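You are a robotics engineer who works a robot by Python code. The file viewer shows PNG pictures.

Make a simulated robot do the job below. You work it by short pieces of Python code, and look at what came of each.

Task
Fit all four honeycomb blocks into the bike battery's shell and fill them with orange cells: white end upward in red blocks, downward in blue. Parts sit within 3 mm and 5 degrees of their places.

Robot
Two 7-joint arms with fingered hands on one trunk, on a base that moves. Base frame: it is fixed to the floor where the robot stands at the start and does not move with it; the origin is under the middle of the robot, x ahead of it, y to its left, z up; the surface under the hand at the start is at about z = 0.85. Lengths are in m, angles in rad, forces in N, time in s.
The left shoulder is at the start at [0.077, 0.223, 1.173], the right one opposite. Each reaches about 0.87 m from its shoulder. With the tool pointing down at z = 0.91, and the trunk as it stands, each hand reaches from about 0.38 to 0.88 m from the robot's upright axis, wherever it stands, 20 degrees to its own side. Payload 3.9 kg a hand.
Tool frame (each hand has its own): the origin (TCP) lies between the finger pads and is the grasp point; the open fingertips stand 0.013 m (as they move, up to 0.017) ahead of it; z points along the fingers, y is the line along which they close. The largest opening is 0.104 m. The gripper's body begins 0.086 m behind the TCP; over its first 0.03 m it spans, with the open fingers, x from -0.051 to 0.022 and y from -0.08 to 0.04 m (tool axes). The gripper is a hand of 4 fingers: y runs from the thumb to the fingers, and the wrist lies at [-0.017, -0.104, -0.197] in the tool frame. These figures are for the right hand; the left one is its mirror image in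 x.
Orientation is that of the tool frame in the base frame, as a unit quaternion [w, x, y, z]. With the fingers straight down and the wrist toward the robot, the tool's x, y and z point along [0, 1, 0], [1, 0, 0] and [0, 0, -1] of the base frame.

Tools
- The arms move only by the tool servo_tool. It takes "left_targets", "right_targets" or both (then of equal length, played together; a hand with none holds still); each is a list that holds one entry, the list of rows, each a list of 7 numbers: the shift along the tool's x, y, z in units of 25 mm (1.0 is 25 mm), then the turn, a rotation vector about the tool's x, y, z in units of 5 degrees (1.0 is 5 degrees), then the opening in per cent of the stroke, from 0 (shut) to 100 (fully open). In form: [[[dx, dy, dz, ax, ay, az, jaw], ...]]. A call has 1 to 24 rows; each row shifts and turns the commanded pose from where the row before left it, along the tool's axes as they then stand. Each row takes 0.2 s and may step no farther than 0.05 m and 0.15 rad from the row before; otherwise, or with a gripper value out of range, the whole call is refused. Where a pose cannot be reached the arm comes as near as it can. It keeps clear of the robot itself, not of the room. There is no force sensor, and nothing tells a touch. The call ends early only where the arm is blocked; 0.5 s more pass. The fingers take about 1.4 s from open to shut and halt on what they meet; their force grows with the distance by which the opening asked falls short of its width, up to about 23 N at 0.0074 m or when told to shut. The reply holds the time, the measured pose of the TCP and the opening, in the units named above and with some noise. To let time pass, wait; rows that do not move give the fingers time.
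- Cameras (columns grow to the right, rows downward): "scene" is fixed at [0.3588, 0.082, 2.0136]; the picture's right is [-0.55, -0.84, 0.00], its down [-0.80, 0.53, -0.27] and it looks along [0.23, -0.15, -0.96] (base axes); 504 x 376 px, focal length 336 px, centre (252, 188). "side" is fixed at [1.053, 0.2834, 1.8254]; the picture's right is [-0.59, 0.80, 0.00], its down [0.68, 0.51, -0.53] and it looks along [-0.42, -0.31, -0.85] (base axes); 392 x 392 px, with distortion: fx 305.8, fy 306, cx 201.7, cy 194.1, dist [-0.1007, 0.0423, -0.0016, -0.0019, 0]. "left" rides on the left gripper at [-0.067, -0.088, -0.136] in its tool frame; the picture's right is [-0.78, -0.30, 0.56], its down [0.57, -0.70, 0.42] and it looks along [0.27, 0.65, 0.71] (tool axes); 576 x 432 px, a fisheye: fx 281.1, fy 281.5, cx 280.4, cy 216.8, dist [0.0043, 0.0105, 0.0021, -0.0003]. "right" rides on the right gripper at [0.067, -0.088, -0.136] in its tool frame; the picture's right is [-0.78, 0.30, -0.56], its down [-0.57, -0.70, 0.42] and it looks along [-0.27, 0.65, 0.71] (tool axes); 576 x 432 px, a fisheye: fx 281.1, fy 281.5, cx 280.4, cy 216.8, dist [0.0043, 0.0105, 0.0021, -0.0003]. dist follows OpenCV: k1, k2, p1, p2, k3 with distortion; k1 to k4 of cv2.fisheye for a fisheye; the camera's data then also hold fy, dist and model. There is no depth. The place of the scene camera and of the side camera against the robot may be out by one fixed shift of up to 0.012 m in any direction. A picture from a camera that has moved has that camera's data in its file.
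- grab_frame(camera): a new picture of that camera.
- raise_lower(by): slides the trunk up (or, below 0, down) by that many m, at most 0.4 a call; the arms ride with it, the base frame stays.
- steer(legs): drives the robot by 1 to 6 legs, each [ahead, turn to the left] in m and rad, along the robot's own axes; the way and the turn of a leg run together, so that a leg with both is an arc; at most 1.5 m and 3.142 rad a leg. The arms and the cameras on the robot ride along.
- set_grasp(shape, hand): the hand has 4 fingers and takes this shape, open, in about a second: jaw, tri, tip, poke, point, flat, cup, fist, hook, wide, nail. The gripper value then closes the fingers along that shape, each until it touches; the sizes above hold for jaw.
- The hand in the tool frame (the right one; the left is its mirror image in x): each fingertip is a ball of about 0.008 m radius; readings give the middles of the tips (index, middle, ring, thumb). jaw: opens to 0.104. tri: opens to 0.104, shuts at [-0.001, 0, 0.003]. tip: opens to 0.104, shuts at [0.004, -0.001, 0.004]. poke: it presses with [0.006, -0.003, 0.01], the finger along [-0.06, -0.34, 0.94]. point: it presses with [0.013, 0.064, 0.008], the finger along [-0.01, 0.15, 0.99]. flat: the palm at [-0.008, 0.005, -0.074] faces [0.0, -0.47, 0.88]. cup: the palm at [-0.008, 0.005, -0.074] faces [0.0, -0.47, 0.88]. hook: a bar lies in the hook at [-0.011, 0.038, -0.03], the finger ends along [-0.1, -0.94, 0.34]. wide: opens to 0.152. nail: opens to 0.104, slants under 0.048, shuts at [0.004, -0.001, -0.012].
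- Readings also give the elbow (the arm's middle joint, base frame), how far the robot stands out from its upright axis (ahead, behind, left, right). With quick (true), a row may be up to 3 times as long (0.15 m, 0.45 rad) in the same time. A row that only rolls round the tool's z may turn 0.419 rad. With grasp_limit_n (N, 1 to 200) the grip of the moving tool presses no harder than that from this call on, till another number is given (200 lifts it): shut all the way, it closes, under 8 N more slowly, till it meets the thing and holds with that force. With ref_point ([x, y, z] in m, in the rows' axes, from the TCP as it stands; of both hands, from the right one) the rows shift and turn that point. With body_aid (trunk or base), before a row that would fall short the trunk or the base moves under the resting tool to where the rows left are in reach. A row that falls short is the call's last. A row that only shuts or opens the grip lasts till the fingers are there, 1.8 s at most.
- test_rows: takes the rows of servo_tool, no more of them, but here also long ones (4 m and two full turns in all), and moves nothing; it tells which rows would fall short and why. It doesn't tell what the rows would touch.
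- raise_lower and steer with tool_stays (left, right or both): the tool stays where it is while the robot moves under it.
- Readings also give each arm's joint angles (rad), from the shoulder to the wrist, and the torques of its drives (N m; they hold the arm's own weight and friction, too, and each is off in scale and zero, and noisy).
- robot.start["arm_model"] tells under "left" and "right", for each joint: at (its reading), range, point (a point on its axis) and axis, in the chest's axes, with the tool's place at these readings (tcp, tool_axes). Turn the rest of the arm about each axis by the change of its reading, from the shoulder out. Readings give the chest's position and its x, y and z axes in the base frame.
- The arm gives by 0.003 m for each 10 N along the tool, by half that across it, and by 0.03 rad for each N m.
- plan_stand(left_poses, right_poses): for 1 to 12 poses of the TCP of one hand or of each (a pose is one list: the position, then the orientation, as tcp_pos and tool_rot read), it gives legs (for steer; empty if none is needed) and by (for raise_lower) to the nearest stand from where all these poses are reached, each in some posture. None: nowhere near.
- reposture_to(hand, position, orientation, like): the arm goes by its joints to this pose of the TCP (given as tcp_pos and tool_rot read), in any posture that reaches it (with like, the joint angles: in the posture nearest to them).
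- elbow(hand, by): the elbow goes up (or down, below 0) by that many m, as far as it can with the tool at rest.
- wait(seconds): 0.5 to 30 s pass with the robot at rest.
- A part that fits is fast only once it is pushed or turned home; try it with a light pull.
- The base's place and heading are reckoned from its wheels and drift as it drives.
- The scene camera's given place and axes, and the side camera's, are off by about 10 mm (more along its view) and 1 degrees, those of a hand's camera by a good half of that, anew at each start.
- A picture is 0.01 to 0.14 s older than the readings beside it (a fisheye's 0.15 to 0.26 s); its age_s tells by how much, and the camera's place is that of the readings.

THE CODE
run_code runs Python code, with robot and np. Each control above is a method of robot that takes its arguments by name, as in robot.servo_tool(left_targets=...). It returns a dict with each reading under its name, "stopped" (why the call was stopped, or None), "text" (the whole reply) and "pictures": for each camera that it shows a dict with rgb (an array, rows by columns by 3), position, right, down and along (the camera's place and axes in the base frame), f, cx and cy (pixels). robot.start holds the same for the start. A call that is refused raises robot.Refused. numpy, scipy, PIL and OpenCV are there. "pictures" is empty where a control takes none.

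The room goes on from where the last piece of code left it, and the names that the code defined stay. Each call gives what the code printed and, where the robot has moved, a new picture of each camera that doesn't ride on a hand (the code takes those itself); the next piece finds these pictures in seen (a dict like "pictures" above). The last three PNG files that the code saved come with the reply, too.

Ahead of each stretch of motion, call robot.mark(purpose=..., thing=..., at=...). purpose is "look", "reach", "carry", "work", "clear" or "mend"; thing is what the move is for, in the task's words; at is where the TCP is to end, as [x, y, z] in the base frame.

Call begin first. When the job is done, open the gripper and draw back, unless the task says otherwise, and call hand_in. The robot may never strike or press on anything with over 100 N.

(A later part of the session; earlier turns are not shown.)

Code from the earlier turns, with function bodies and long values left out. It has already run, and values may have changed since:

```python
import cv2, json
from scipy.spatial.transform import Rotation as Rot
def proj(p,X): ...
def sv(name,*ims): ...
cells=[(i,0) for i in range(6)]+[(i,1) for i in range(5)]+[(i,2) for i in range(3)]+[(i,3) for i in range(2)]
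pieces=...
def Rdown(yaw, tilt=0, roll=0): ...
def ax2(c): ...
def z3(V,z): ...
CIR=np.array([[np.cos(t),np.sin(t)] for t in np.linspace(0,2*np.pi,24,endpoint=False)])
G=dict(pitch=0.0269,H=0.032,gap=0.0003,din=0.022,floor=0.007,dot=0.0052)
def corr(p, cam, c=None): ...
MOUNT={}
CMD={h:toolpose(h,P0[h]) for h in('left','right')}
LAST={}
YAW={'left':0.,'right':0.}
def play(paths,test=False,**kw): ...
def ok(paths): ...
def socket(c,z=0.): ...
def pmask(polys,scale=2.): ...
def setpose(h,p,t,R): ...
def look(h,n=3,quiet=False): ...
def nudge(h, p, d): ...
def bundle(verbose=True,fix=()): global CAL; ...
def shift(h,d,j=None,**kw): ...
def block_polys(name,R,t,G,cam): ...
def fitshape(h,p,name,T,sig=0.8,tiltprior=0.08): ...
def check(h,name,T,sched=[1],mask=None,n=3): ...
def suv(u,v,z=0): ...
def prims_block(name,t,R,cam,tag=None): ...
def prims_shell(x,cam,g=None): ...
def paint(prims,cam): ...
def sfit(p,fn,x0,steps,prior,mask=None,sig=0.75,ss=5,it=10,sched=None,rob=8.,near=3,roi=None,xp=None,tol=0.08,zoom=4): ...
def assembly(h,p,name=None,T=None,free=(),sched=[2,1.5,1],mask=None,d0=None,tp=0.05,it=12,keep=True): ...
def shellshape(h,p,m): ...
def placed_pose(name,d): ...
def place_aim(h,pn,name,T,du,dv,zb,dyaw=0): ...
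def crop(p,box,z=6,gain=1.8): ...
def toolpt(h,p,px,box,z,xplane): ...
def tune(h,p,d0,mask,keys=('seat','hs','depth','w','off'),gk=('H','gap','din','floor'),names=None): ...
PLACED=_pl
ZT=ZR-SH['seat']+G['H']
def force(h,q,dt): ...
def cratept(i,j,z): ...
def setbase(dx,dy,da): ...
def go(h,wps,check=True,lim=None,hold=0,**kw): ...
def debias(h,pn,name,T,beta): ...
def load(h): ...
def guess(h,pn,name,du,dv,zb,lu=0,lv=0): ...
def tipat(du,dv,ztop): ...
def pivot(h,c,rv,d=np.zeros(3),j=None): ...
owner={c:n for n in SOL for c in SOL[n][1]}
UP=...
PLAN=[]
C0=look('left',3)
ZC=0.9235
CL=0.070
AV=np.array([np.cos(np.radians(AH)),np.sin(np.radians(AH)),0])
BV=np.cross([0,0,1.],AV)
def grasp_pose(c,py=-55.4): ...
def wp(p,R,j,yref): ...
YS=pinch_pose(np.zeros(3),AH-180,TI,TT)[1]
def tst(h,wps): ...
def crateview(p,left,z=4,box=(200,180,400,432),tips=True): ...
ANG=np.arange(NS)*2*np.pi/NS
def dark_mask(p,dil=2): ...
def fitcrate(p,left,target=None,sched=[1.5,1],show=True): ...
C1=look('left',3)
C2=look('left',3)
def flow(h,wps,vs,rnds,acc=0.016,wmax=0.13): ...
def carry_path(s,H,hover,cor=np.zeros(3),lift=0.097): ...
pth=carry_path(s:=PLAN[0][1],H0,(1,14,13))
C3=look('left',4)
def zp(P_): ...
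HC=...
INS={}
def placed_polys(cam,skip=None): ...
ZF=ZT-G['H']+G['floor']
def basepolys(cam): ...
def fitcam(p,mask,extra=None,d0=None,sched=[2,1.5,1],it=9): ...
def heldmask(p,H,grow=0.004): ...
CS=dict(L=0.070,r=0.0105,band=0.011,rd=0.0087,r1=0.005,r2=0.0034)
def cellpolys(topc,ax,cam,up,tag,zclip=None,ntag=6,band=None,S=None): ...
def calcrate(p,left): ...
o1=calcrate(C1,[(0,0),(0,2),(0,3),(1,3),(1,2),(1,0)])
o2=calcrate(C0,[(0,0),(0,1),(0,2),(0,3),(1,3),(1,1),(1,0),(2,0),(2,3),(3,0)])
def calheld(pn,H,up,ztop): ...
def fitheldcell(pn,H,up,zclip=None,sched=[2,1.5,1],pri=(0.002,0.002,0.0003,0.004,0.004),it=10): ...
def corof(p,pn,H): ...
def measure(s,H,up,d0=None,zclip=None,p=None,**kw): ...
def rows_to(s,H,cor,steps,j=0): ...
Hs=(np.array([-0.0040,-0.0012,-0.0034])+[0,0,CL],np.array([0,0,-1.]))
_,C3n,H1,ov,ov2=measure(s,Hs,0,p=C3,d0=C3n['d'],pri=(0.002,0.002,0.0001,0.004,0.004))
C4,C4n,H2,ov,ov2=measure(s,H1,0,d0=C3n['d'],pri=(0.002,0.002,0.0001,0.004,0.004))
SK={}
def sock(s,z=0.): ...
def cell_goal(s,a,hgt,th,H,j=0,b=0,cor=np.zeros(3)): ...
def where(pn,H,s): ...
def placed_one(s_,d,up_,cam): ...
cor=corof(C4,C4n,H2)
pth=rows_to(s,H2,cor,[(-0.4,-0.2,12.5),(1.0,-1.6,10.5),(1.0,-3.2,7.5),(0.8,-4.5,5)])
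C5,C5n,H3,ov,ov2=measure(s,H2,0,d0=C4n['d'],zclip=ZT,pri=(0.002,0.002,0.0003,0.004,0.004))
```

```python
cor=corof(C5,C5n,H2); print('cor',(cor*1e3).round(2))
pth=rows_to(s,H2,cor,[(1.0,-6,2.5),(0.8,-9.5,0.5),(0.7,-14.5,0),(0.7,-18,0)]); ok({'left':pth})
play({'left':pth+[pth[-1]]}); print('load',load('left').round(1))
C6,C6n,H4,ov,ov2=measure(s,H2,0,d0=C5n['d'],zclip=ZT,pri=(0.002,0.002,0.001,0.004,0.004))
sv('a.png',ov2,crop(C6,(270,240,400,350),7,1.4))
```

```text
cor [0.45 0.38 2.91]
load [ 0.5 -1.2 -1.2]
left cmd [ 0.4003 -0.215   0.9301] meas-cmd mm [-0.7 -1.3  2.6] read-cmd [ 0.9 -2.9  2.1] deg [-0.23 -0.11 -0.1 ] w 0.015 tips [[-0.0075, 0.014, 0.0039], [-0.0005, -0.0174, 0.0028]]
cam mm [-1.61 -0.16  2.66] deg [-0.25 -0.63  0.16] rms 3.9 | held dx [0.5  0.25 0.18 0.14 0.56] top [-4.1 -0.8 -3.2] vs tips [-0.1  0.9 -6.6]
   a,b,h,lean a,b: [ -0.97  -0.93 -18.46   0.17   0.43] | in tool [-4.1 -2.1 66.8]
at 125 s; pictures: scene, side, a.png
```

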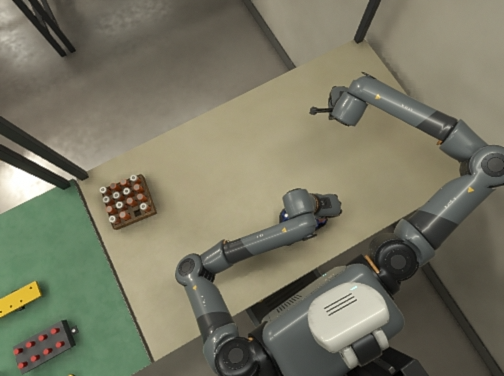

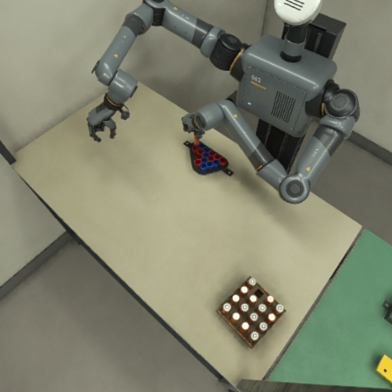

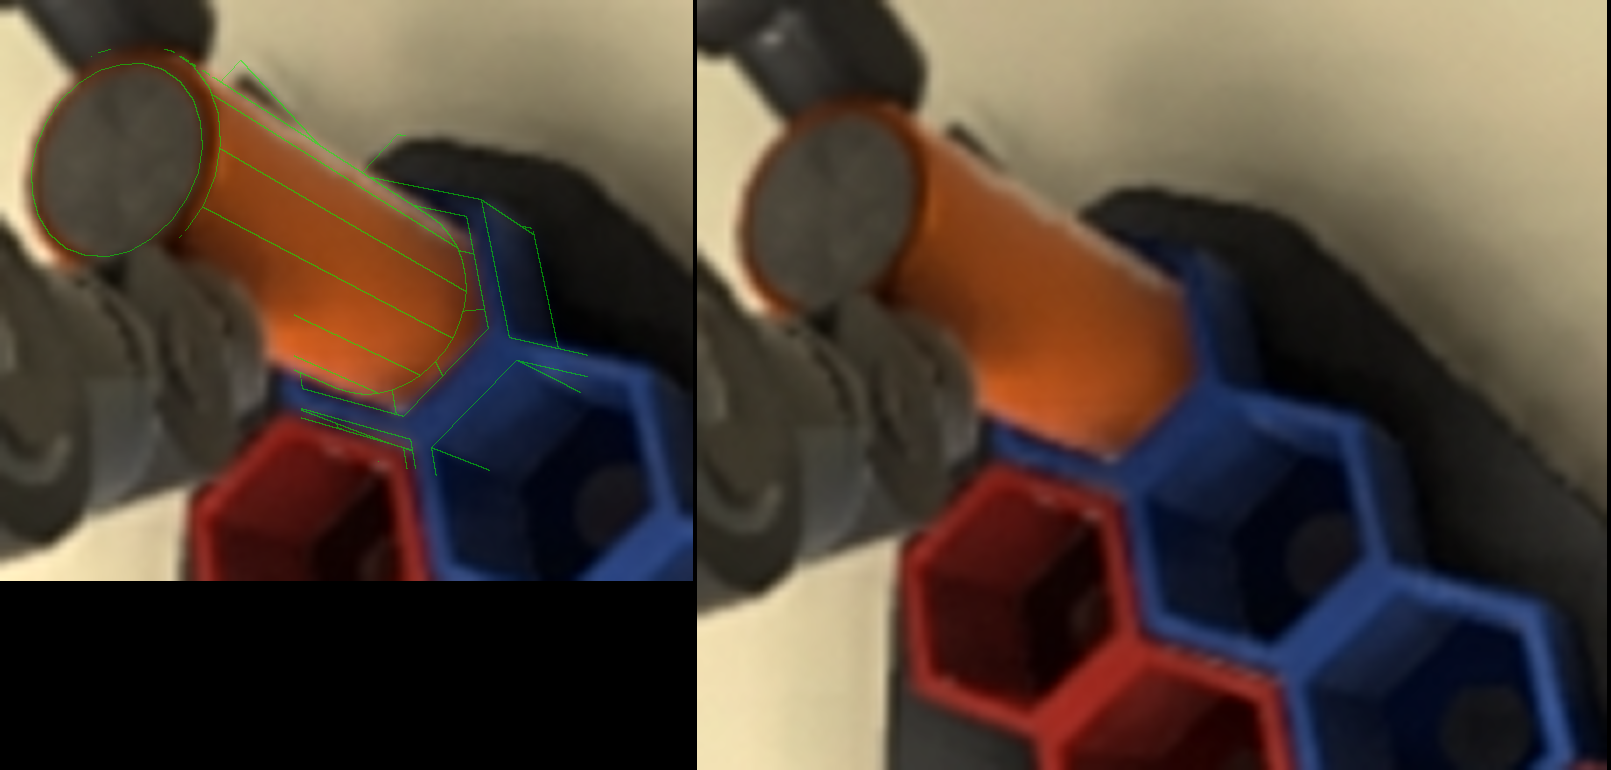

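```python
robot.mark(purpose='work',thing='orange cell, pressed home in the blue block',at=(CMD['left'][0]-[0,0,0.007]).tolist())
tau0=np.array(LAST['left_joint torques'])
shift('left',np.array([0,0,-0.0045])+AV*0.0006+BV*0.0005,n=2,hold=1); print('load',load('left').round(1))
C7,C7n,H5,ov,ov2=measure(s,H4,0,d0=C6n['d'],zclip=ZT,pri=(0.002,0.002,0.001,0.001,0.001))
if abs(load('left')[2])<4:
    shift('left',[0,0,-0.003],n=2,hold=1); print('load',load('left').round(1))
    C8,C8n,H6,ov,ov2=measure(s,H4,0,d0=C6n['d'],zclip=ZT,pri=(0.002,0.002,0.001,0.001,0.001))
sv('a.png',ov2,ov)
```

```text
load [0.1 0.2 0.3]
left cmd [ 0.4002 -0.2142  0.9256] meas-cmd mm [ 0.2 -2.1  5.5] read-cmd [ 0.8 -3.4  2.6] deg [-0.37 -0.16 -0.16] w 0.015 tips [[-0.0075, 0.014, 0.0039], [-0.0005, -0.0174, 0.0028]]
cam mm [-1.69 -0.91  2.86] deg [-0.42 -0.74  0.14] rms 3.9 | held dx [-0.28 -0.56 -1.24  0.12  0.52] top [-4.4 -1.4 -4.5] vs tips [-0.4  0.3 -7.8]
   a,b,h,lean a,b: [ -1.69  -1.53 -21.43   1.02   1.15] | in tool [-4.  -1.6 65.5]
load [-0.3  0.6  5.3]
left cmd [ 0.4002 -0.2142  0.9226] meas-cmd mm [-2.1 -0.7  5.4] read-cmd [-0.8 -2.3  4.2] deg [-0.5   0.04 -0.06] w 0.015 tips [[-0.0075, 0.014, 0.0039], [0.002, -0.0168, 0.0023]]
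cam mm [-2.69 -0.2   3.92] deg [-0.46 -0.77  0.2 ] rms 3.8 | held dx [ 0.04  0.08 -0.57  0.41 -0.36] top [-4.  -0.7 -3.8] vs tips [-1.3  0.7 -6.9]
   a,b,h,lean a,b: [ -0.82  -0.58 -24.01  -0.17   0.88] | in tool [-3.7 -2.5 66.2]
at 126 s; pictures: scene, side, a.png
```

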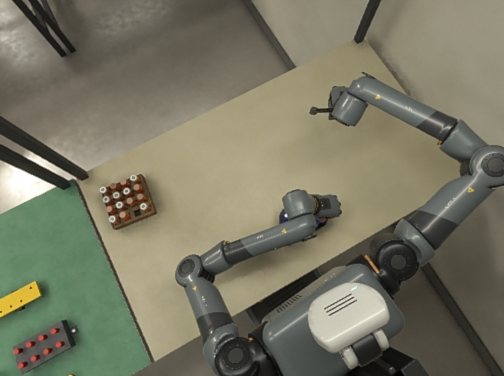

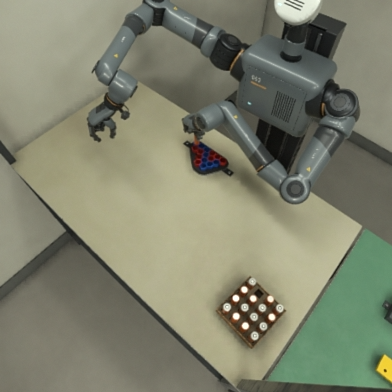

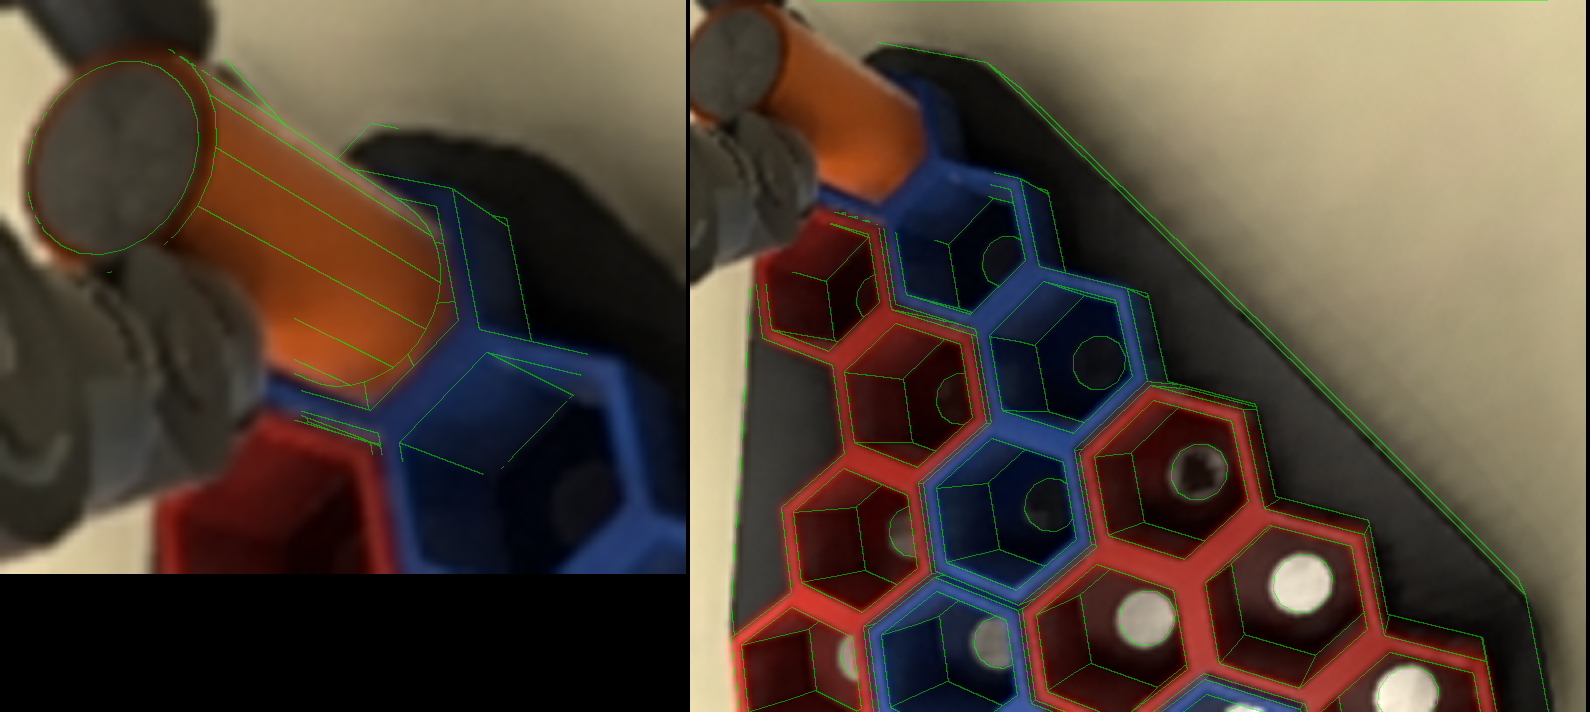

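```python
def release(s,up,rise=0.022):
    p,R=CMD['left']; y=YAW['left']; robot.mark(purpose='clear',thing='orange cell',at=(p+[0,0,rise]).tolist())
    play({'left':[(p,R,30.,y)]+[(p+[0,0,rise*k],R,30.,y) for k in (0.25,0.75,1.0,1.0)]})
    INS[s]=(np.zeros(3),up)
HO=None
GC=np.array([0.001,0.0003,-0.0018]); GD=0.0057
def reach(c,py=-55.4):
    g,y=grasp_pose(c,py); g=g-GC; p=CMD['left'][0]; y0=YAW['left']
    a=p+AV*0.035; a[2]=0.985
    pth=flow('left',[(a,y0+3,30),(np.r_[g[:2],0.985],y,30),(g,y,30)],[0.04,0.047,0.024],[(0.02,0.05),(0.06,0.032)])
    ok({'left':pth}); robot.mark(purpose='reach',thing='orange cell, white end '+('up' if UP[c] else 'down'),at=g.tolist())
    play({'left':pth+[pth[-1]]*min(1,24-len(pth))}); print('rows',len(pth))
release(s,0)
C9=look('left',4)
INS_=dict(INS)
k=1; c,s=PLAN[k]; reach(c)
def near(c,k): return [c_ for c_,_ in PLAN[k:] if max(abs(c_[0]-c[0]),abs(c_[1]-c[1]))<=2]
def fitcrate(p,left,target,sched=[1.5,1]):
    def fn(x):
        q=corr(nudge('left',p,np.r_[x[:3],0,0,0]),'left'); cam=q['position']; L=[]
        for c in sorted(left,key=lambda c:-np.linalg.norm((cratept(*c,0)-cam)[:2])):
            t=cratept(*c,ZC)+(np.r_[x[3:5],0] if c==target else 0); L+=cellpolys(t,np.array([0,0,1.]),cam,UP[c],'c%d%d'%c,zclip=ZC-0.028,ntag=2)
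        return q,L
    q=corr(p,'left'); keep=np.zeros((432,576),np.uint8)
    for c in left: cv2.fillConvexPoly(keep,cv2.convexHull(np.round(proj(q,np.vstack([cratept(*c,z)+z3(CIR*0.0135,0) for z in (ZC,ZC-0.014)]))).astype(np.int32)),1)
    x,cov,rms,ov=sfit(p,fn,np.r_[GC,0,0],[2.5e-4]*5,[0.001]*3+[0.0003]*2,mask=dark_mask(p)*keep*HOPEN,sched=sched,it=8,ss=4)
    return x,np.sqrt(np.diag(cov)),ov
HOPEN=pmask([zp([(-800,-720),(0,-720),(250,0),(295,85),(335,135),(385,190),(412,250),(385,288),(335,290),(285,250),(190,200),(175,215),(230,290),(275,390),(345,445),(420,450),(465,500),(465,560),(430,595),(140,665),(-800,1008)])])
def atcrate(k):
    c=PLAN[k][0]; p=look('left',3); x,sd,ov=fitcrate(p,near(c,k),c); e=np.r_[x[:2]-x[3:5],x[2]]-GC
    print('hand off its aim mm',(e*1e3).round(2),'fit',(x*1e3).round(2),'sd',(sd*1e3).round(2)); return p,e,ov
Cg,e,ov=atcrate(k)
sv('a.png',crop(C9,(240,200,440,432),4,1.4),ov)
```

```text
left cmd [ 0.4002 -0.2142  0.9446] meas-cmd mm [ 1.4 -0.8  4.2] read-cmd [ 1.3 -0.7  2.4] deg [-0.39  0.01 -0.15] w 0.0299 tips [[-0.0088, 0.0227, 0.0041], [0.0006, -0.0253, 0.0038]]
rows 19
left cmd [0.76   0.2668 0.923 ] meas-cmd mm [-1.  -2.4  0.4] read-cmd [ 0.  -2.6 -1.5] deg [ 0.14 -0.56  0.03] w 0.0299 tips [[-0.0088, 0.0227, 0.0041], [0.0006, -0.0253, 0.0038]]
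hand off its aim mm [ 0.71 -1.83  2.83] fit [ 1.37 -1.25  1.03 -0.33  0.28] sd [0.09 0.05 0.11 0.06 0.07]
at 133 s; pictures: scene, side, a.png
```

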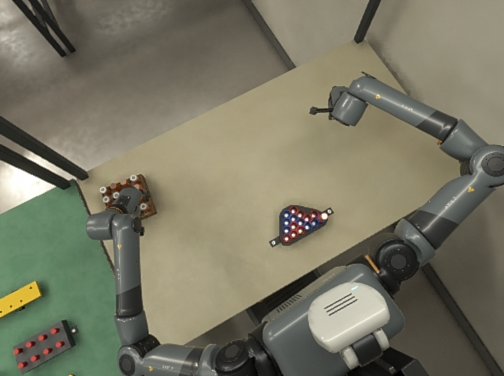

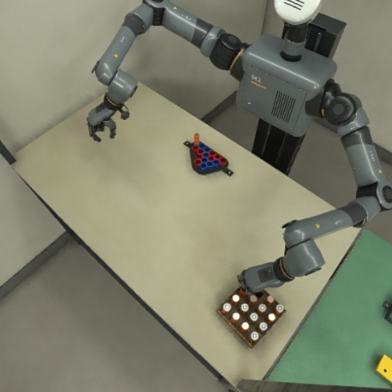

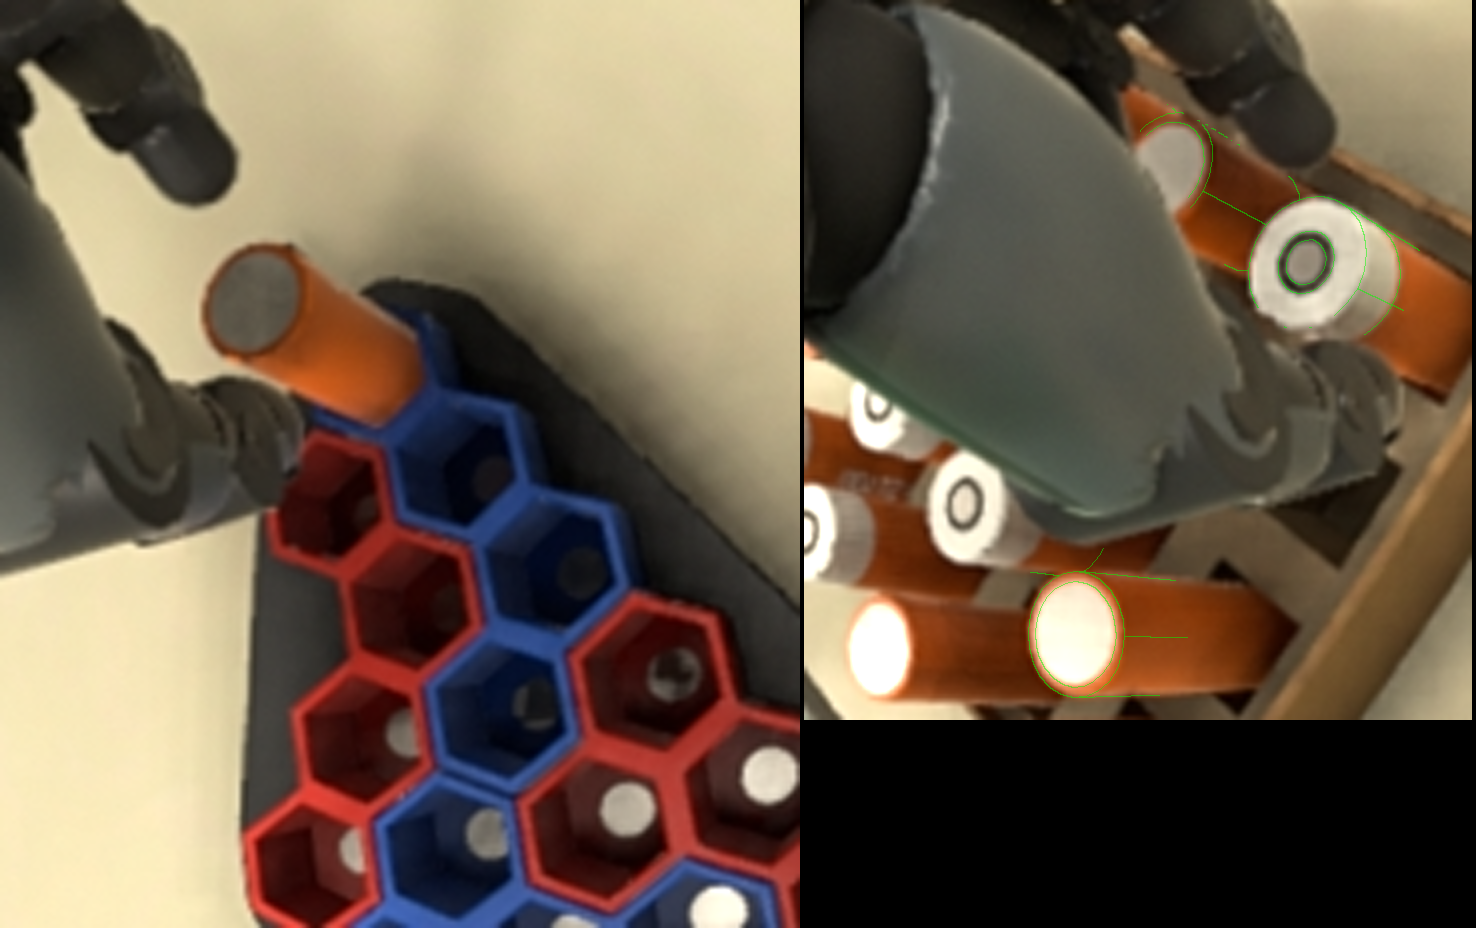

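```python
def near(c,k): return [c_ for c_,_ in PLAN[k:]]
Cg2,e,ov=atcrate(k)
print(LAST['text'].split('right_tcp')[0],LAST['chest position'],LAST['robot x, y, heading'])
def fitplaced(pn,s_,mask):
    q=corr(pn,'left'); cam=q['position']; B=basepolys(cam); up_=INS[s_][1]; old=INS[s_]
    def fn(x):
        INS[s_]=(x[:3].copy(),up_); return q,B+placed_polys(cam)
    P_=np.vstack([sock(s_,z)+z3(CIR*0.017,0) for z in (ZT,ZF+CL+0.016)]); m=np.zeros((432,576),np.uint8); cv2.fillConvexPoly(m,cv2.convexHull(np.round(proj(q,P_)).astype(np.int32)),1); m=m*mask
    ys,xs=np.nonzero(m); roi=[xs.min()-4,ys.min()-4,min(576,xs.max()+5),min(432,ys.max()+5)]
    x,cov,rms,ov=sfit(pn,fn,np.zeros(3),[2.5e-4]*3,[0.003,0.003,0.004],mask=m,sched=[2.5,2,1.5,1],roi=roi,it=10,zoom=6); INS[s_]=(x.copy(),up_)
    print('placed',s_,'top off mm',(x*1e3).round(2),'lean deg',np.degrees(np.hypot(*x[:2])/(ZF+CL-ZT+0.012)).round(1),'rms',round(float(rms),1)); return ov
C9n,sd,rms,o1=fitcam(C9,HOPEN); print((C9n['d'][:3]*1e3).round(2),np.degrees(C9n['d'][3:]).round(2))
o2=fitplaced(C9n,(5,0),HOPEN)
sv('a.png',ov,o2)
```

```text
left cmd [0.76   0.2668 0.923 ] meas-cmd mm [-1.  -2.4  0.4] read-cmd [ 0.  -2.6 -1.5] deg [ 0.14 -0.56  0.03] w 0.0299 tips [[-0.0088, 0.0227, 0.0041], [0.0006, -0.0253, 0.0038]]
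hand off its aim mm [ 1.1  -1.92  2.28] fit [ 1.56 -0.98  0.48 -0.54  0.64] sd [0.07 0.05 0.08 0.06 0.07]
t: 132.5
left_tcp_pos: [0.76, 0.2642, 0.9214]
left_tool_rot: [0.001, 0.912, 0.41, -0.004]
left_grip_width: 0.0299
left_shape: tip
left_fingertips: [[-0.0088, 0.0227, 0.0041], [0.0114, -0.003, -0.0459], [0.0299, -0.0076, -0.0541], [0.0006, -0.0253, 0.0038]]
left_joint angles: [0.565, 0.991, -0.405, 1.719, 1.278, -1.182, -0.202]
left_joint torques: [13.11, 10.73, 9.95, 1.9, -0.55, 0.42, 0.14]
left_elbow: [0.3577, 0.441, 1.0582]
 [0.1294, 0.0006, 1.1739] [0.13, -0.0015, -0.003]
[0.49 0.38 0.5 ] [-0.06  0.03  0.22]
placed (5, 0) top off mm [ 0.14 -3.27 -4.22] lean deg 3.2 rms 4.0
at 133 s; pictures: a.png
```

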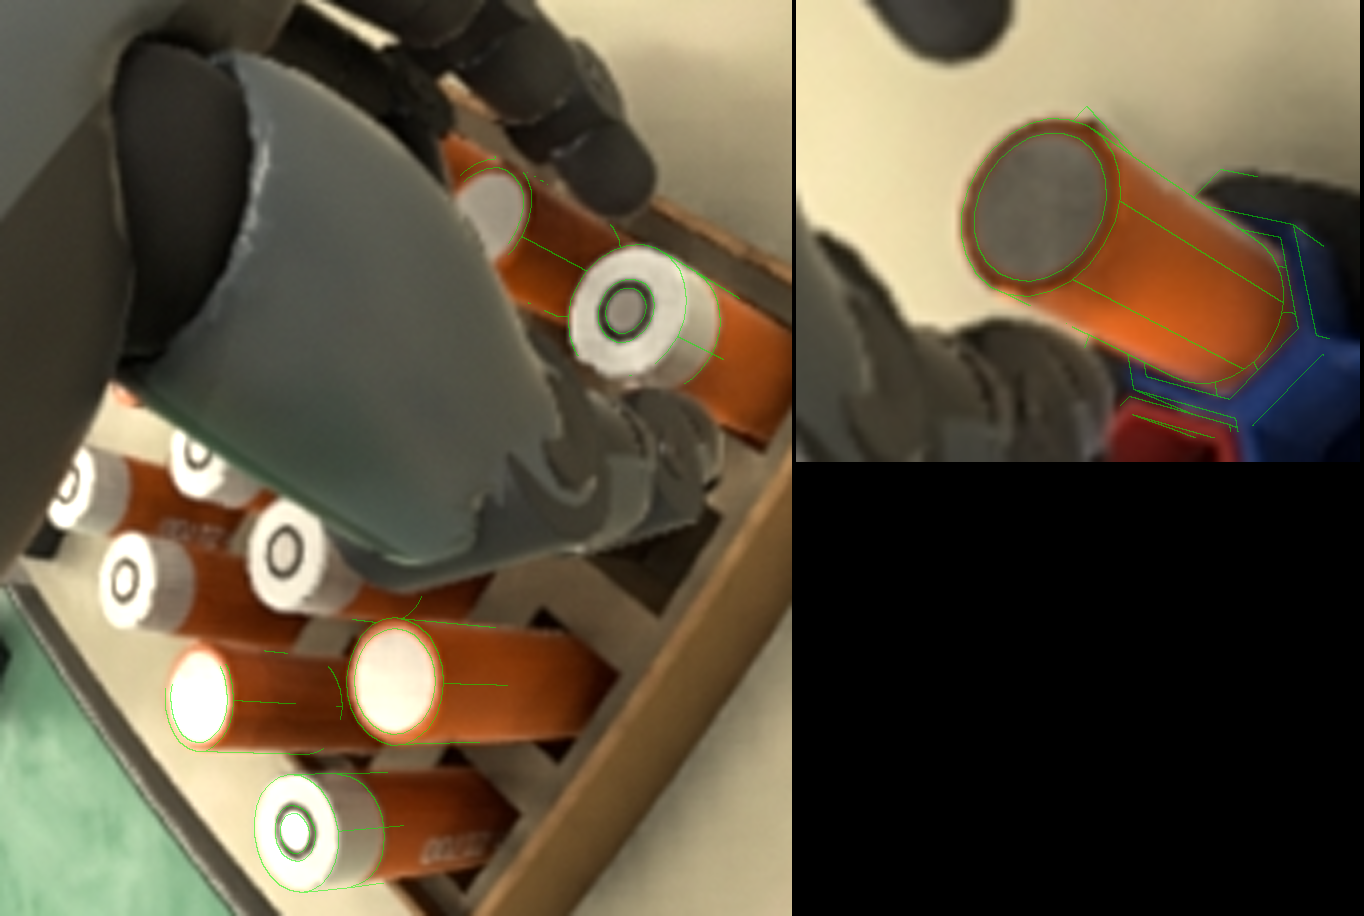

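```python
def close(e,thr=0.0012):
    p,R=CMD['left']; y=YAW['left']; d=-np.array(e)
    rows=[(p+d*0.7,R,28.,y),(p+d,R,25.,y),(p+d,R,0.,y)] if np.linalg.norm(d)>thr else [(p,R,0.,y)]
    play({'left':rows},grasp_limit_n=10); print('closed w',LAST['left_grip_width'],np.array(LAST['left_fingertips'])[[0,3]].tolist())
    assert 0.012<LAST['left_grip_width']<0.022
COR=np.array([0.0003,0.0,0.0024]); D0=C3n['d'].copy()
def carry(k,H,hover=(0.5,12,13)):
    c,s=PLAN[k]; pth=carry_path(s,H,hover,cor=COR); ok({'left':pth})
    robot.mark(purpose='carry',thing='orange cell, white end '+('up, to a red block' if UP[c] else 'down, to a blue block'),at=cell_goal(s,0,-9,0,H)[0].tolist())
    play({'left':pth+[pth[-1]]*min(1,24-len(pth))}); print('rows',len(pth))
INS[(5,0)]=(np.zeros(3),0)
close([0.0016,-0.0021,0.0016]); GC=np.array([0.0022,-0.0016,-0.0002])
Cc=look('left',3); x,sd,o1=fitcrate(Cc,near(c,k),c); print((x*1e3).round(2))
def topintool(p,x,c): t,R=p['tool']; return R.T@(cratept(*c,ZC)+np.r_[x[3:5],0]-t-x[:3])
print('top in tool',(topintool(Cc,x,c)*1e3).round(1))
sv('a.png',o1)
```

```text
closed w 0.0193 [[-0.0076, 0.0137, 0.0038], [0.0018, -0.0168, 0.0021]]
left cmd [0.7584 0.2689 0.9213] meas-cmd mm [-0.5 -2.1  0. ] read-cmd [ 0.8 -1.8 -2.2] deg [ 0.09 -0.59 -0.05] w 0.0193 tips [[-0.0076, 0.0137, 0.0038], [0.0018, -0.0168, 0.0021]]
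[ 0.62 -1.35 -2.38 -0.36  0.85]
top in tool [-2.7  0.1 -4.5]
at 134 s; pictures: scene, side, a.png
```

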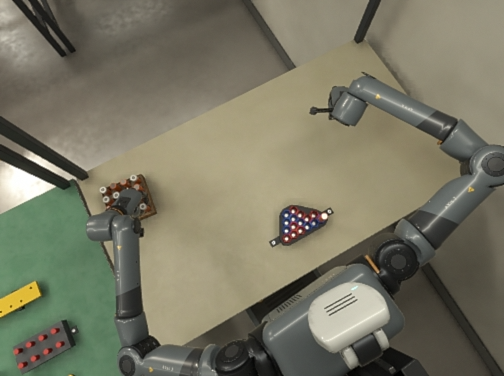

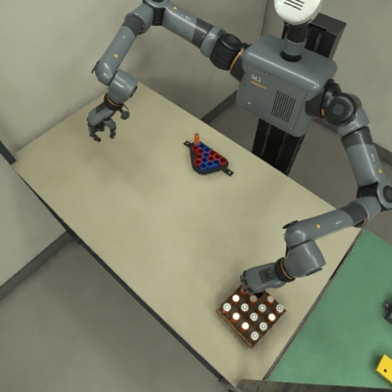

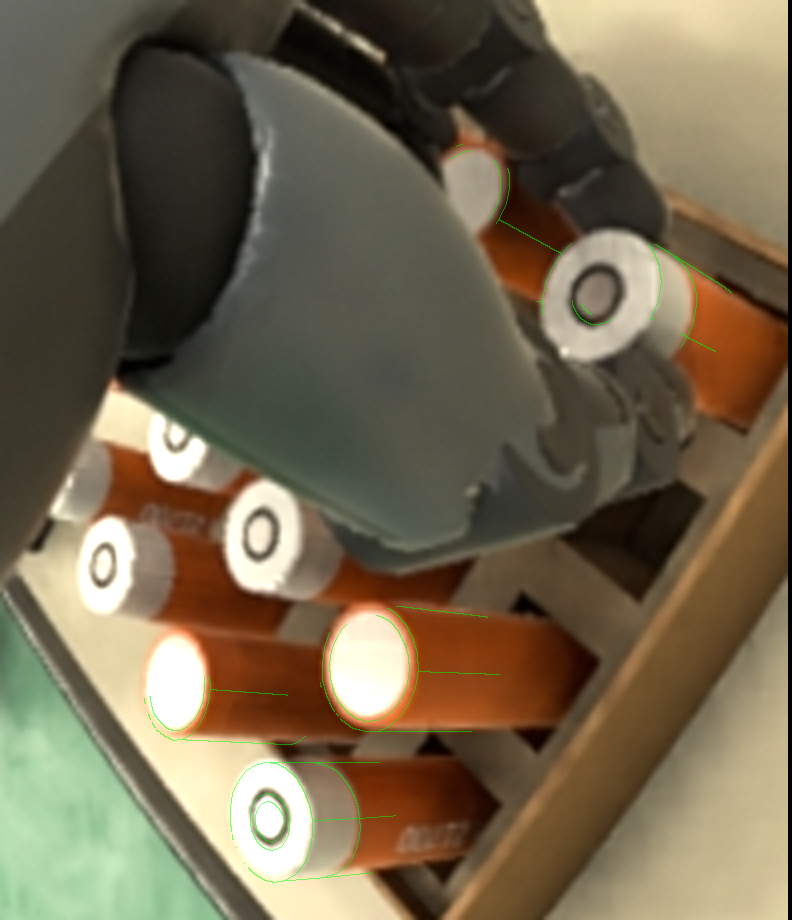

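```python
tail=[(330,585),(205,762),(185,864),(0,864),(0,0),(400,280)]
HOPEN=pmask([list(zp([(250,0),(295,85),(335,135),(385,190),(412,250),(385,288),(335,290),(285,250),(190,200),(175,215),(230,290),(275,390),(345,445),(420,450),(465,500),(465,560),(430,595),(140,665)]))+tail])
HC=pmask([list(zp([(240,0),(295,85),(335,135),(390,200),(422,280),(410,308),(385,292),(345,292),(318,312),(300,350),(300,385),(318,415),(345,422),(390,400),(446,425),(456,500),(430,556),(330,596),(130,652)]))+tail])
def fitcrate(p,left,target,hm,sched=[2,1.5,1]):
    n=len(left)
    def fn(x):
        q=corr(nudge('left',p,x[:6]),'left'); cam=q['position']; L=[]
        for c in sorted(left,key=lambda c:-np.linalg.norm((cratept(*c,0)-cam)[:2])):
            t=cratept(*c,ZC)+(np.r_[x[6:8],0] if c==target else 0)+np.r_[COFF.get(c,np.zeros(2)),0]; L+=cellpolys(t,np.array([0,0,1.]),cam,UP[c],'c%d%d'%c,zclip=ZC-0.028,ntag=2)
        return q,L
    q=corr(p,'left'); keep=np.zeros((432,576),np.uint8)
    for c in left: cv2.fillConvexPoly(keep,cv2.convexHull(np.round(proj(q,np.vstack([cratept(*c,z)+z3(CIR*0.0135,0) for z in (ZC,ZC-0.014)]))).astype(np.int32)),1)
    x0=np.r_[0.001,-0.001,-0.001,np.zeros(5)]
    x,cov,rms,ov=sfit(p,fn,x0,[2.5e-4]*3+[0.002]*3+[2.5e-4]*2,[0.001]*3+[0.002]*3+[0.0005]*2,mask=keep*hm,sched=sched,it=10,ss=4)
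    t,R=nudge('left',p,x[:6])['tool']; tt=R.T@(cratept(*target,ZC)+np.r_[x[6:8]+COFF.get(target,np.zeros(2)),0]-t)
    print('crate fit mm',(x[:3]*1e3).round(2),'deg',np.degrees(x[3:6]).round(2),'cell',(x[6:]*1e3).round(2),'rms',round(float(rms),1),'| top in tool',(tt*1e3).round(1))
    return tt,x,ov
COFF={}
allc=[c_ for c_,_ in PLAN]
fitcrate(C1,allc,(0,2),HOPEN); fitcrate(C2,allc,(0,2),HC)
_,_,o1=fitcrate(Cg2,allc[1:],c,HOPEN); tt,x,o2=fitcrate(Cc,allc[1:],c,HC)
sv('a.png',o1,o2)
```

```text
crate fit mm [ 1.53  0.61 -2.72] deg [-0.18 -0.01  0.06] cell [0.16 0.17] rms 5.0 | top in tool [-5.2 -1.8 -5.7]
crate fit mm [ 1.53  0.85 -1.96] deg [-0.15  0.01  0.04] cell [0.7  1.12] rms 5.1 | top in tool [-3.5 -0.9 -2.6]
crate fit mm [ 1.44 -0.87  1.2 ] deg [-0.25  0.02  0.18] cell [-0.07  0.42] rms 5.0 | top in tool [-3.  -2.6  0.8]
crate fit mm [ 0.73 -0.83 -2.31] deg [-0.17  0.07  0.24] cell [0.34 1.67] rms 4.9 | top in tool [-2.   0.2 -4.4]
at 134 s; pictures: a.png
```

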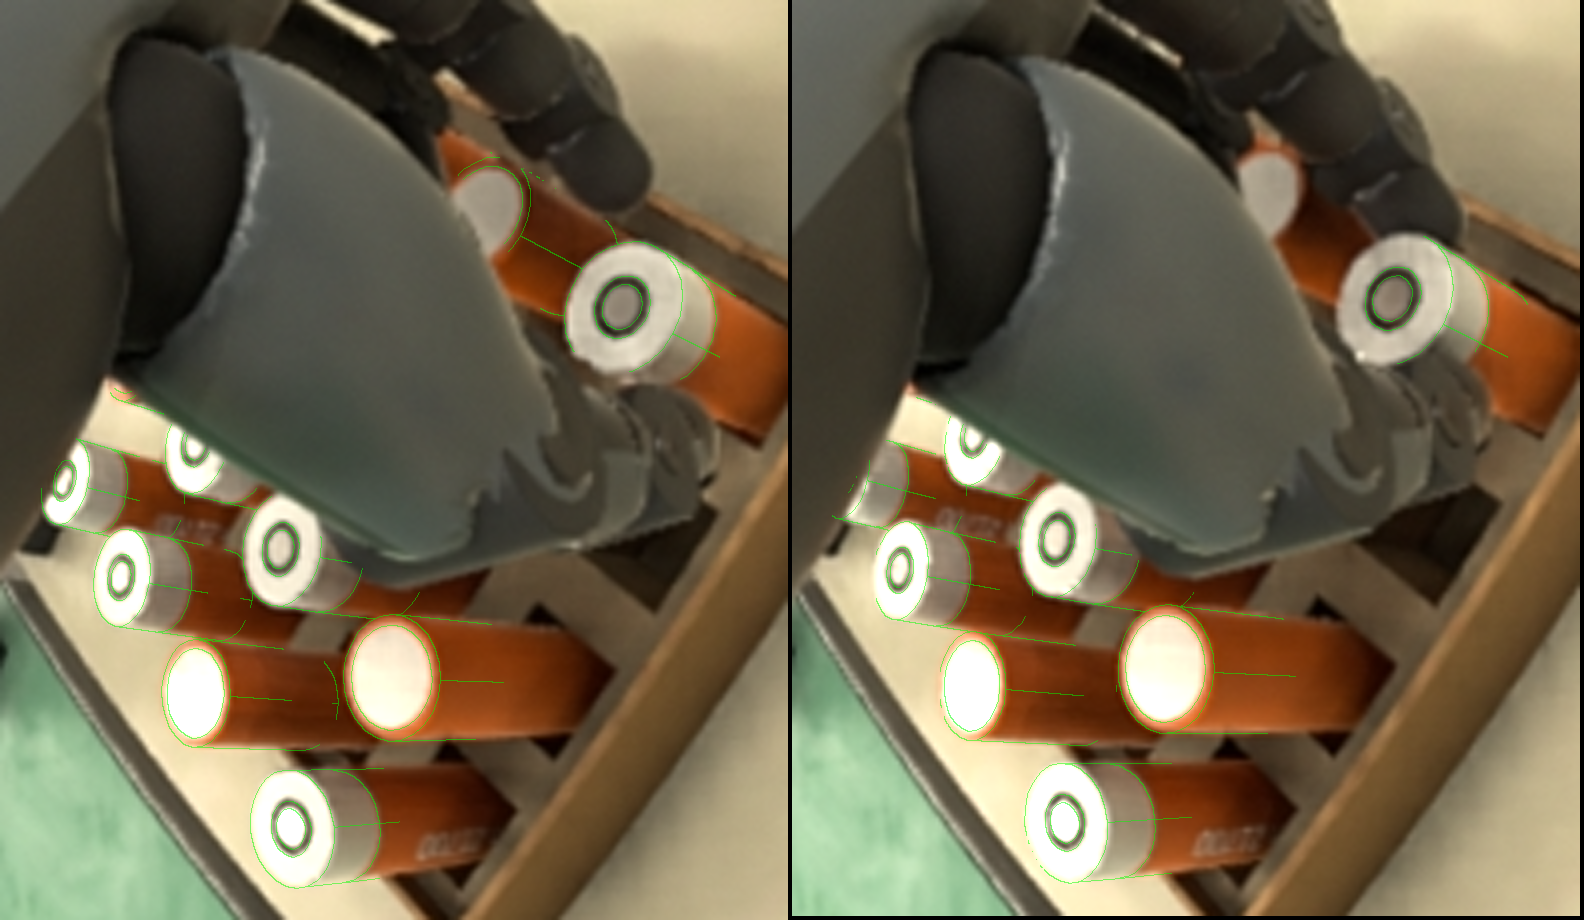

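```python
GC=np.array([0.0012,-0.0008,-0.002])
def carry(k,H,hover=(0.5,12,13)):
    c,s=PLAN[k]; pth=carry_path(s,H,hover,cor=COR); ok({'left':pth})
    robot.mark(purpose='carry',thing='orange cell, white end '+('up, to a red block' if UP[c] else 'down, to a blue block'),at=cell_goal(s,0,-9,0,H)[0].tolist())
    play({'left':pth+[pth[-1]]*min(2,24-len(pth))}); print('rows',len(pth))
def Hguess(z): return (np.array([-0.004,-0.0015,z+CL]),np.array([0,0,-1.]))
Hs=Hguess(-0.0044); carry(k,Hs)
p,pn,H,ov,ov2=measure(s,Hs,UP[c],d0=D0,pri=(0.002,0.002,0.0001,0.004,0.004)); tau0=np.array(LAST['left_joint torques'])
sv('a.png',ov2,ov)
```

```text
rows 19
left cmd [ 0.4329 -0.1913  0.958 ] meas-cmd mm [1.2 0.1 3. ] read-cmd [ 2.3 -0.8  0.2] deg [-0.01 -0.14 -0.21] w 0.0181 tips [[-0.0076, 0.0137, 0.0038], [-0.0004, -0.0173, 0.0016]]
cam mm [-0.2   1.47  2.2 ] deg [-0.27 -0.32  0.24] rms 4.0 | held dx [1.91 1.65 0.06 1.57 1.99] top [-2.1  0.1 -4.3] vs tips [ 1.9  1.9 -7. ]
   a,b,h,lean a,b: [-0.18 -2.19 12.24 13.38  0.26] | in tool [-2.4  0.5 65.7]
at 139 s; pictures: scene, side, a.png
```

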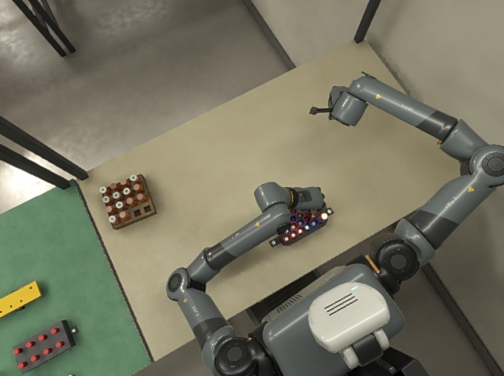

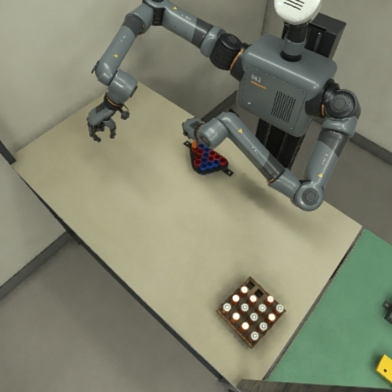

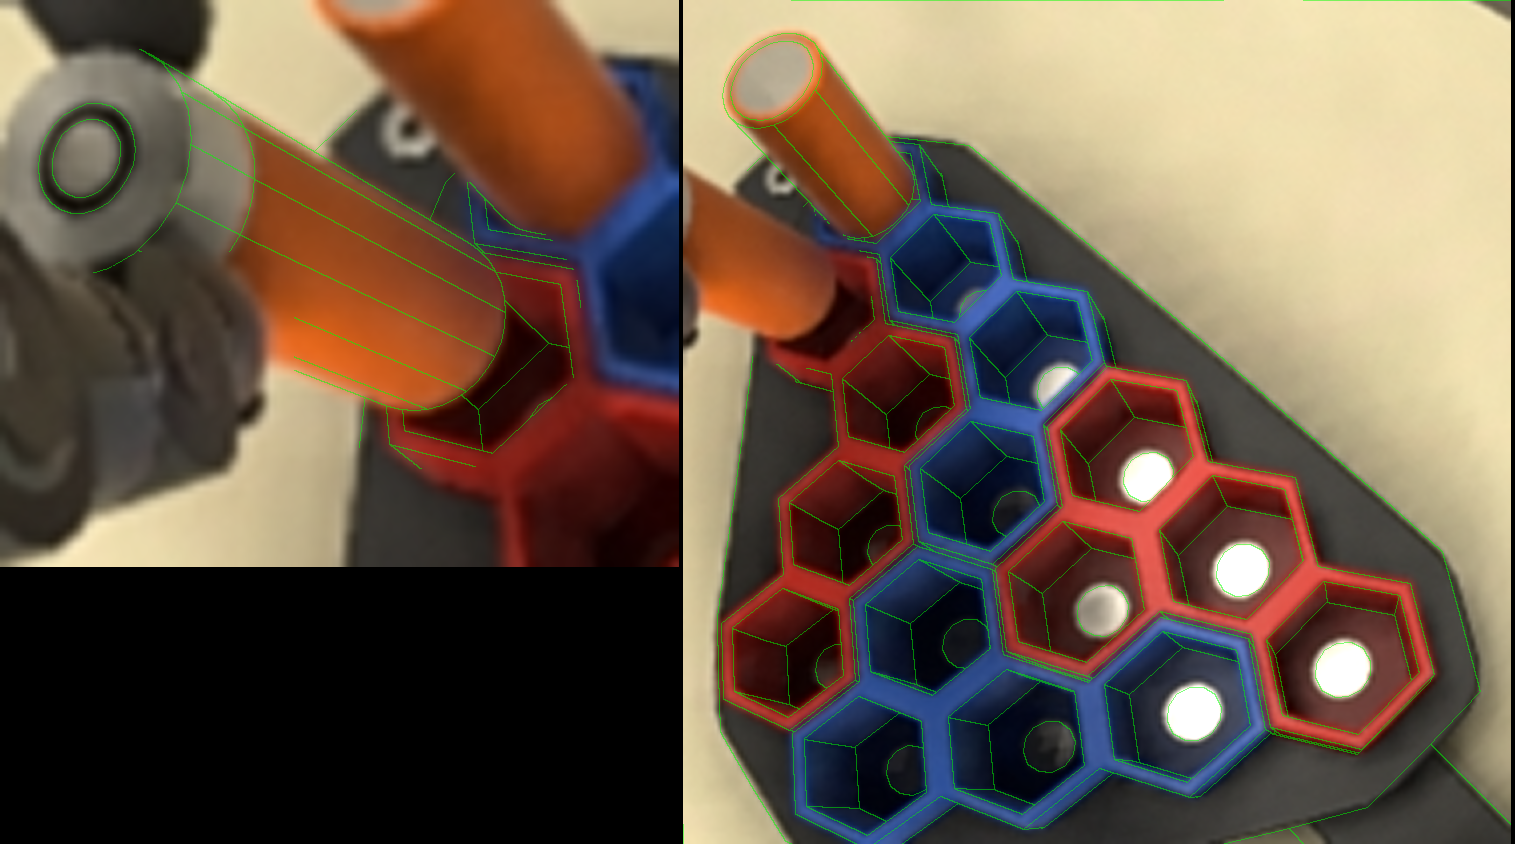

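```python
PD=np.array([-0.218,0.976,0]); CAMT=MOUNT['left'][0]+MOUNT['left'][1]@CAL['left'][:3]
def setdepth(H,z):
    tp=H[0]+H[1]*CL; k=(z-tp[2])/(tp-CAMT)[2]; t2=tp+(tp-CAMT)*k; b=H[0]+(H[0]-CAMT)*k*(tp-CAMT)[2]/(H[0]-CAMT)[2]; ax=(t2-b)/np.linalg.norm(t2-b); return (t2-ax*CL,ax)
def pinchdepth(H,tips):
    tp=H[0]+H[1]*CL; v=tp-CAMT; off=(tp-tips[[0,3]].mean(0))@PD; return tp[2]+v[2]*(0.00075-off)/(v@PD)
def refine(pn,H,up,zc,s):
    zp_=pinchdepth(H,pn['tips']); z=zp_ if zc is None else (zp_+zc-0.0009)/2
    Hn,x,sd,ov=fitheldcell(pn,setdepth(H,z),up,sched=None,pri=(0.002,0.002,0.00005,0.004,0.004),it=4)
    print('depth by pinch %.1f, by crate %s -> a,b,h,lean:'%(zp_*1e3,None if zc is None else round((zc-0.0009)*1e3,1)),where(pn,Hn,s).round(2),'in tool',(Hn[0]*1e3).round(1)); return Hn,ov
ENTRY=[(-0.3,9,13),(-1.2,4.6,13),(-1.6,1.3,13),(-0.5,-0.4,12.5),(0.6,-2.0,10.5),(0.6,-3.6,7.5),(0.4,-5,4.5)]
def enter(s,p,pn,H,up):
    global tau0
    cor=corof(p,pn,H); print('cor',(cor*1e3).round(2)); w=where(pn,H,s); assert abs(w[0])<5 and abs(w[1])<4 and 7<w[2]<19
    pth=rows_to(s,H,cor,ENTRY); ok({'left':pth}); tau0=np.array(LAST['left_joint torques']); q0=LAST['left_joint angles']
    play({'left':pth+[pth[-1]]}); print('load',load('left').round(1))
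    return measure(s,H,up,d0=pn['d'],zclip=ZT,pri=(0.002,0.002,0.0002,0.004,0.004))
H,_=refine(pn,H,UP[c],-0.0044,s)
p2,pn2,H2,ov,ov2=enter(s,p,pn,H,UP[c])
sv('a.png',ov2,crop(p2,(270,220,400,350),6,1.4))
```

```text
depth by pinch -5.8, by crate -5.3 -> a,b,h,lean: [ 0.45 -1.86 13.29 13.57  0.52] in tool [-2.7  0.  64.5]
cor [0.94 0.59 2.34]
load [-0.5 -1.   5.1]
left cmd [ 0.4257 -0.1985  0.9413] meas-cmd mm [0.8 0.7 6.6] read-cmd [-0.1  0.   3.9] deg [-0.46 -0.15 -0.18] w 0.0184 tips [[-0.0076, 0.0137, 0.0038], [-0.0004, -0.0173, 0.0016]]
cam mm [0.61 2.12 1.68] deg [-0.71  0.08  0.18] rms 4.3 | held dx [ 2.86  1.14 -0.05  0.62  2.72] top [ 0.3  0.5 -5.6] vs tips [ 4.3  2.3 -8.3]
   a,b,h,lean a,b: [-2.74 -1.26 -4.6   6.82 -1.11] | in tool [-2.   2.8 64.4]
at 140 s; pictures: scene, side, a.png
```

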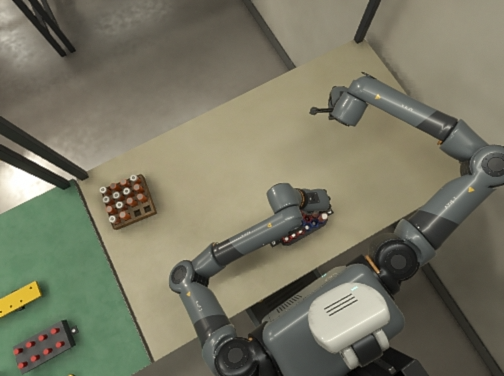

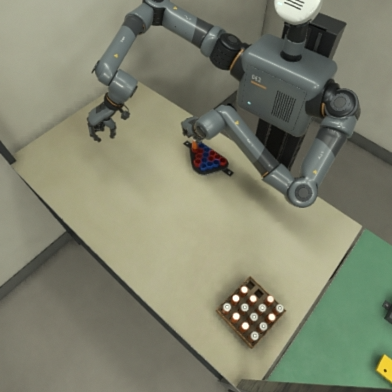

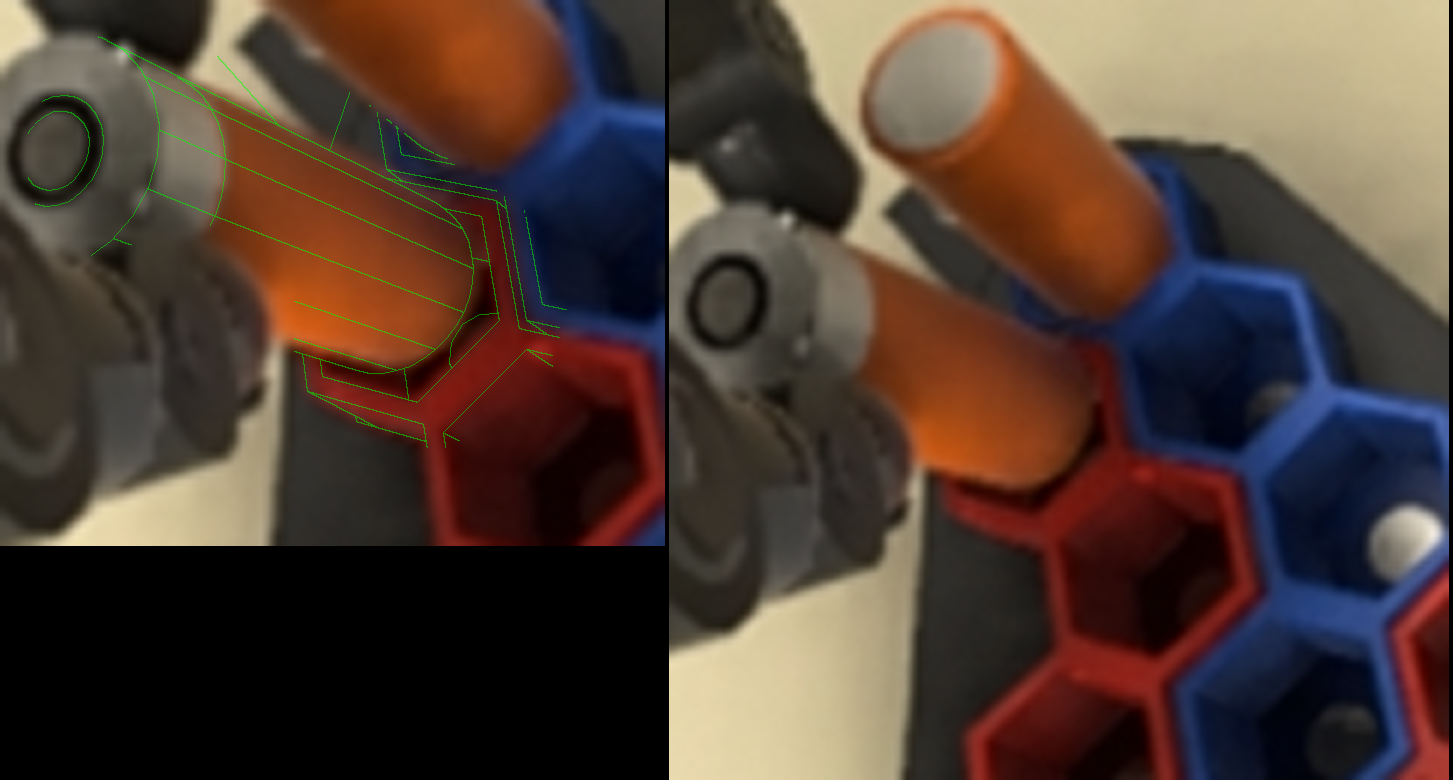

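```python
bx=(255,235,375,335)
sv('a.png',crop(p,bx,7,1.6),crop(p2,bx,7,1.6))
for z in (-0.0056,-0.007,-0.0085,-0.010):
    Hn,x,sd,o=fitheldcell(pn2,setdepth(H2,z),UP[c],sched=None,pri=(0.002,0.002,0.00005,0.004,0.004),it=4); tp=Hn[0]+Hn[1]*CL
    print(z,where(pn2,Hn,s).round(2),'top',(tp*1e3).round(1),'along',round((tp-p2['tips'][[0,3]].mean(0))@PD*1e3,2))
print(LAST['text'].split('right_tcp')[0],tau0)
```

```text
-0.0056 [-3.19 -1.65 -4.51  7.16 -0.81] top [ 0.3  0.6 -5.6] along 1.39
-0.007 [-2.63 -1.04 -3.13  7.37 -0.67] top [-0.3 -0.3 -7. ] along 0.67
-0.0085 [-1.94 -0.37 -1.69  7.52 -0.52] top [-0.9 -1.2 -8.5] along -0.11
-0.01 [-1.21  0.27 -0.24  7.63 -0.38] top [ -1.5  -2.1 -10. ] along -0.86
t: 140.3
left_tcp_pos: [0.4256, -0.1985, 0.9452]
left_tool_rot: [0.035, 0.982, -0.183, -0.017]
left_grip_width: 0.0184
left_shape: tip
left_fingertips: [[-0.0076, 0.0137, 0.0038], [0.0105, -0.0014, -0.0577], [0.03, -0.004, -0.0636], [-0.0004, -0.0173, 0.0016]]
left_joint angles: [0.949, 0.297, -1.066, 2.091, 1.237, -1.253, -0.173]
left_joint torques: [10.09, -1.79, 6.42, 0.89, -0.55, 0.1, 0.07]
left_elbow: [0.4568, 0.2405, 1.0234]
 [10.54 -2.69  8.3   2.48 -0.38  0.61  0.12]
at 140 s; pictures: a.png
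```

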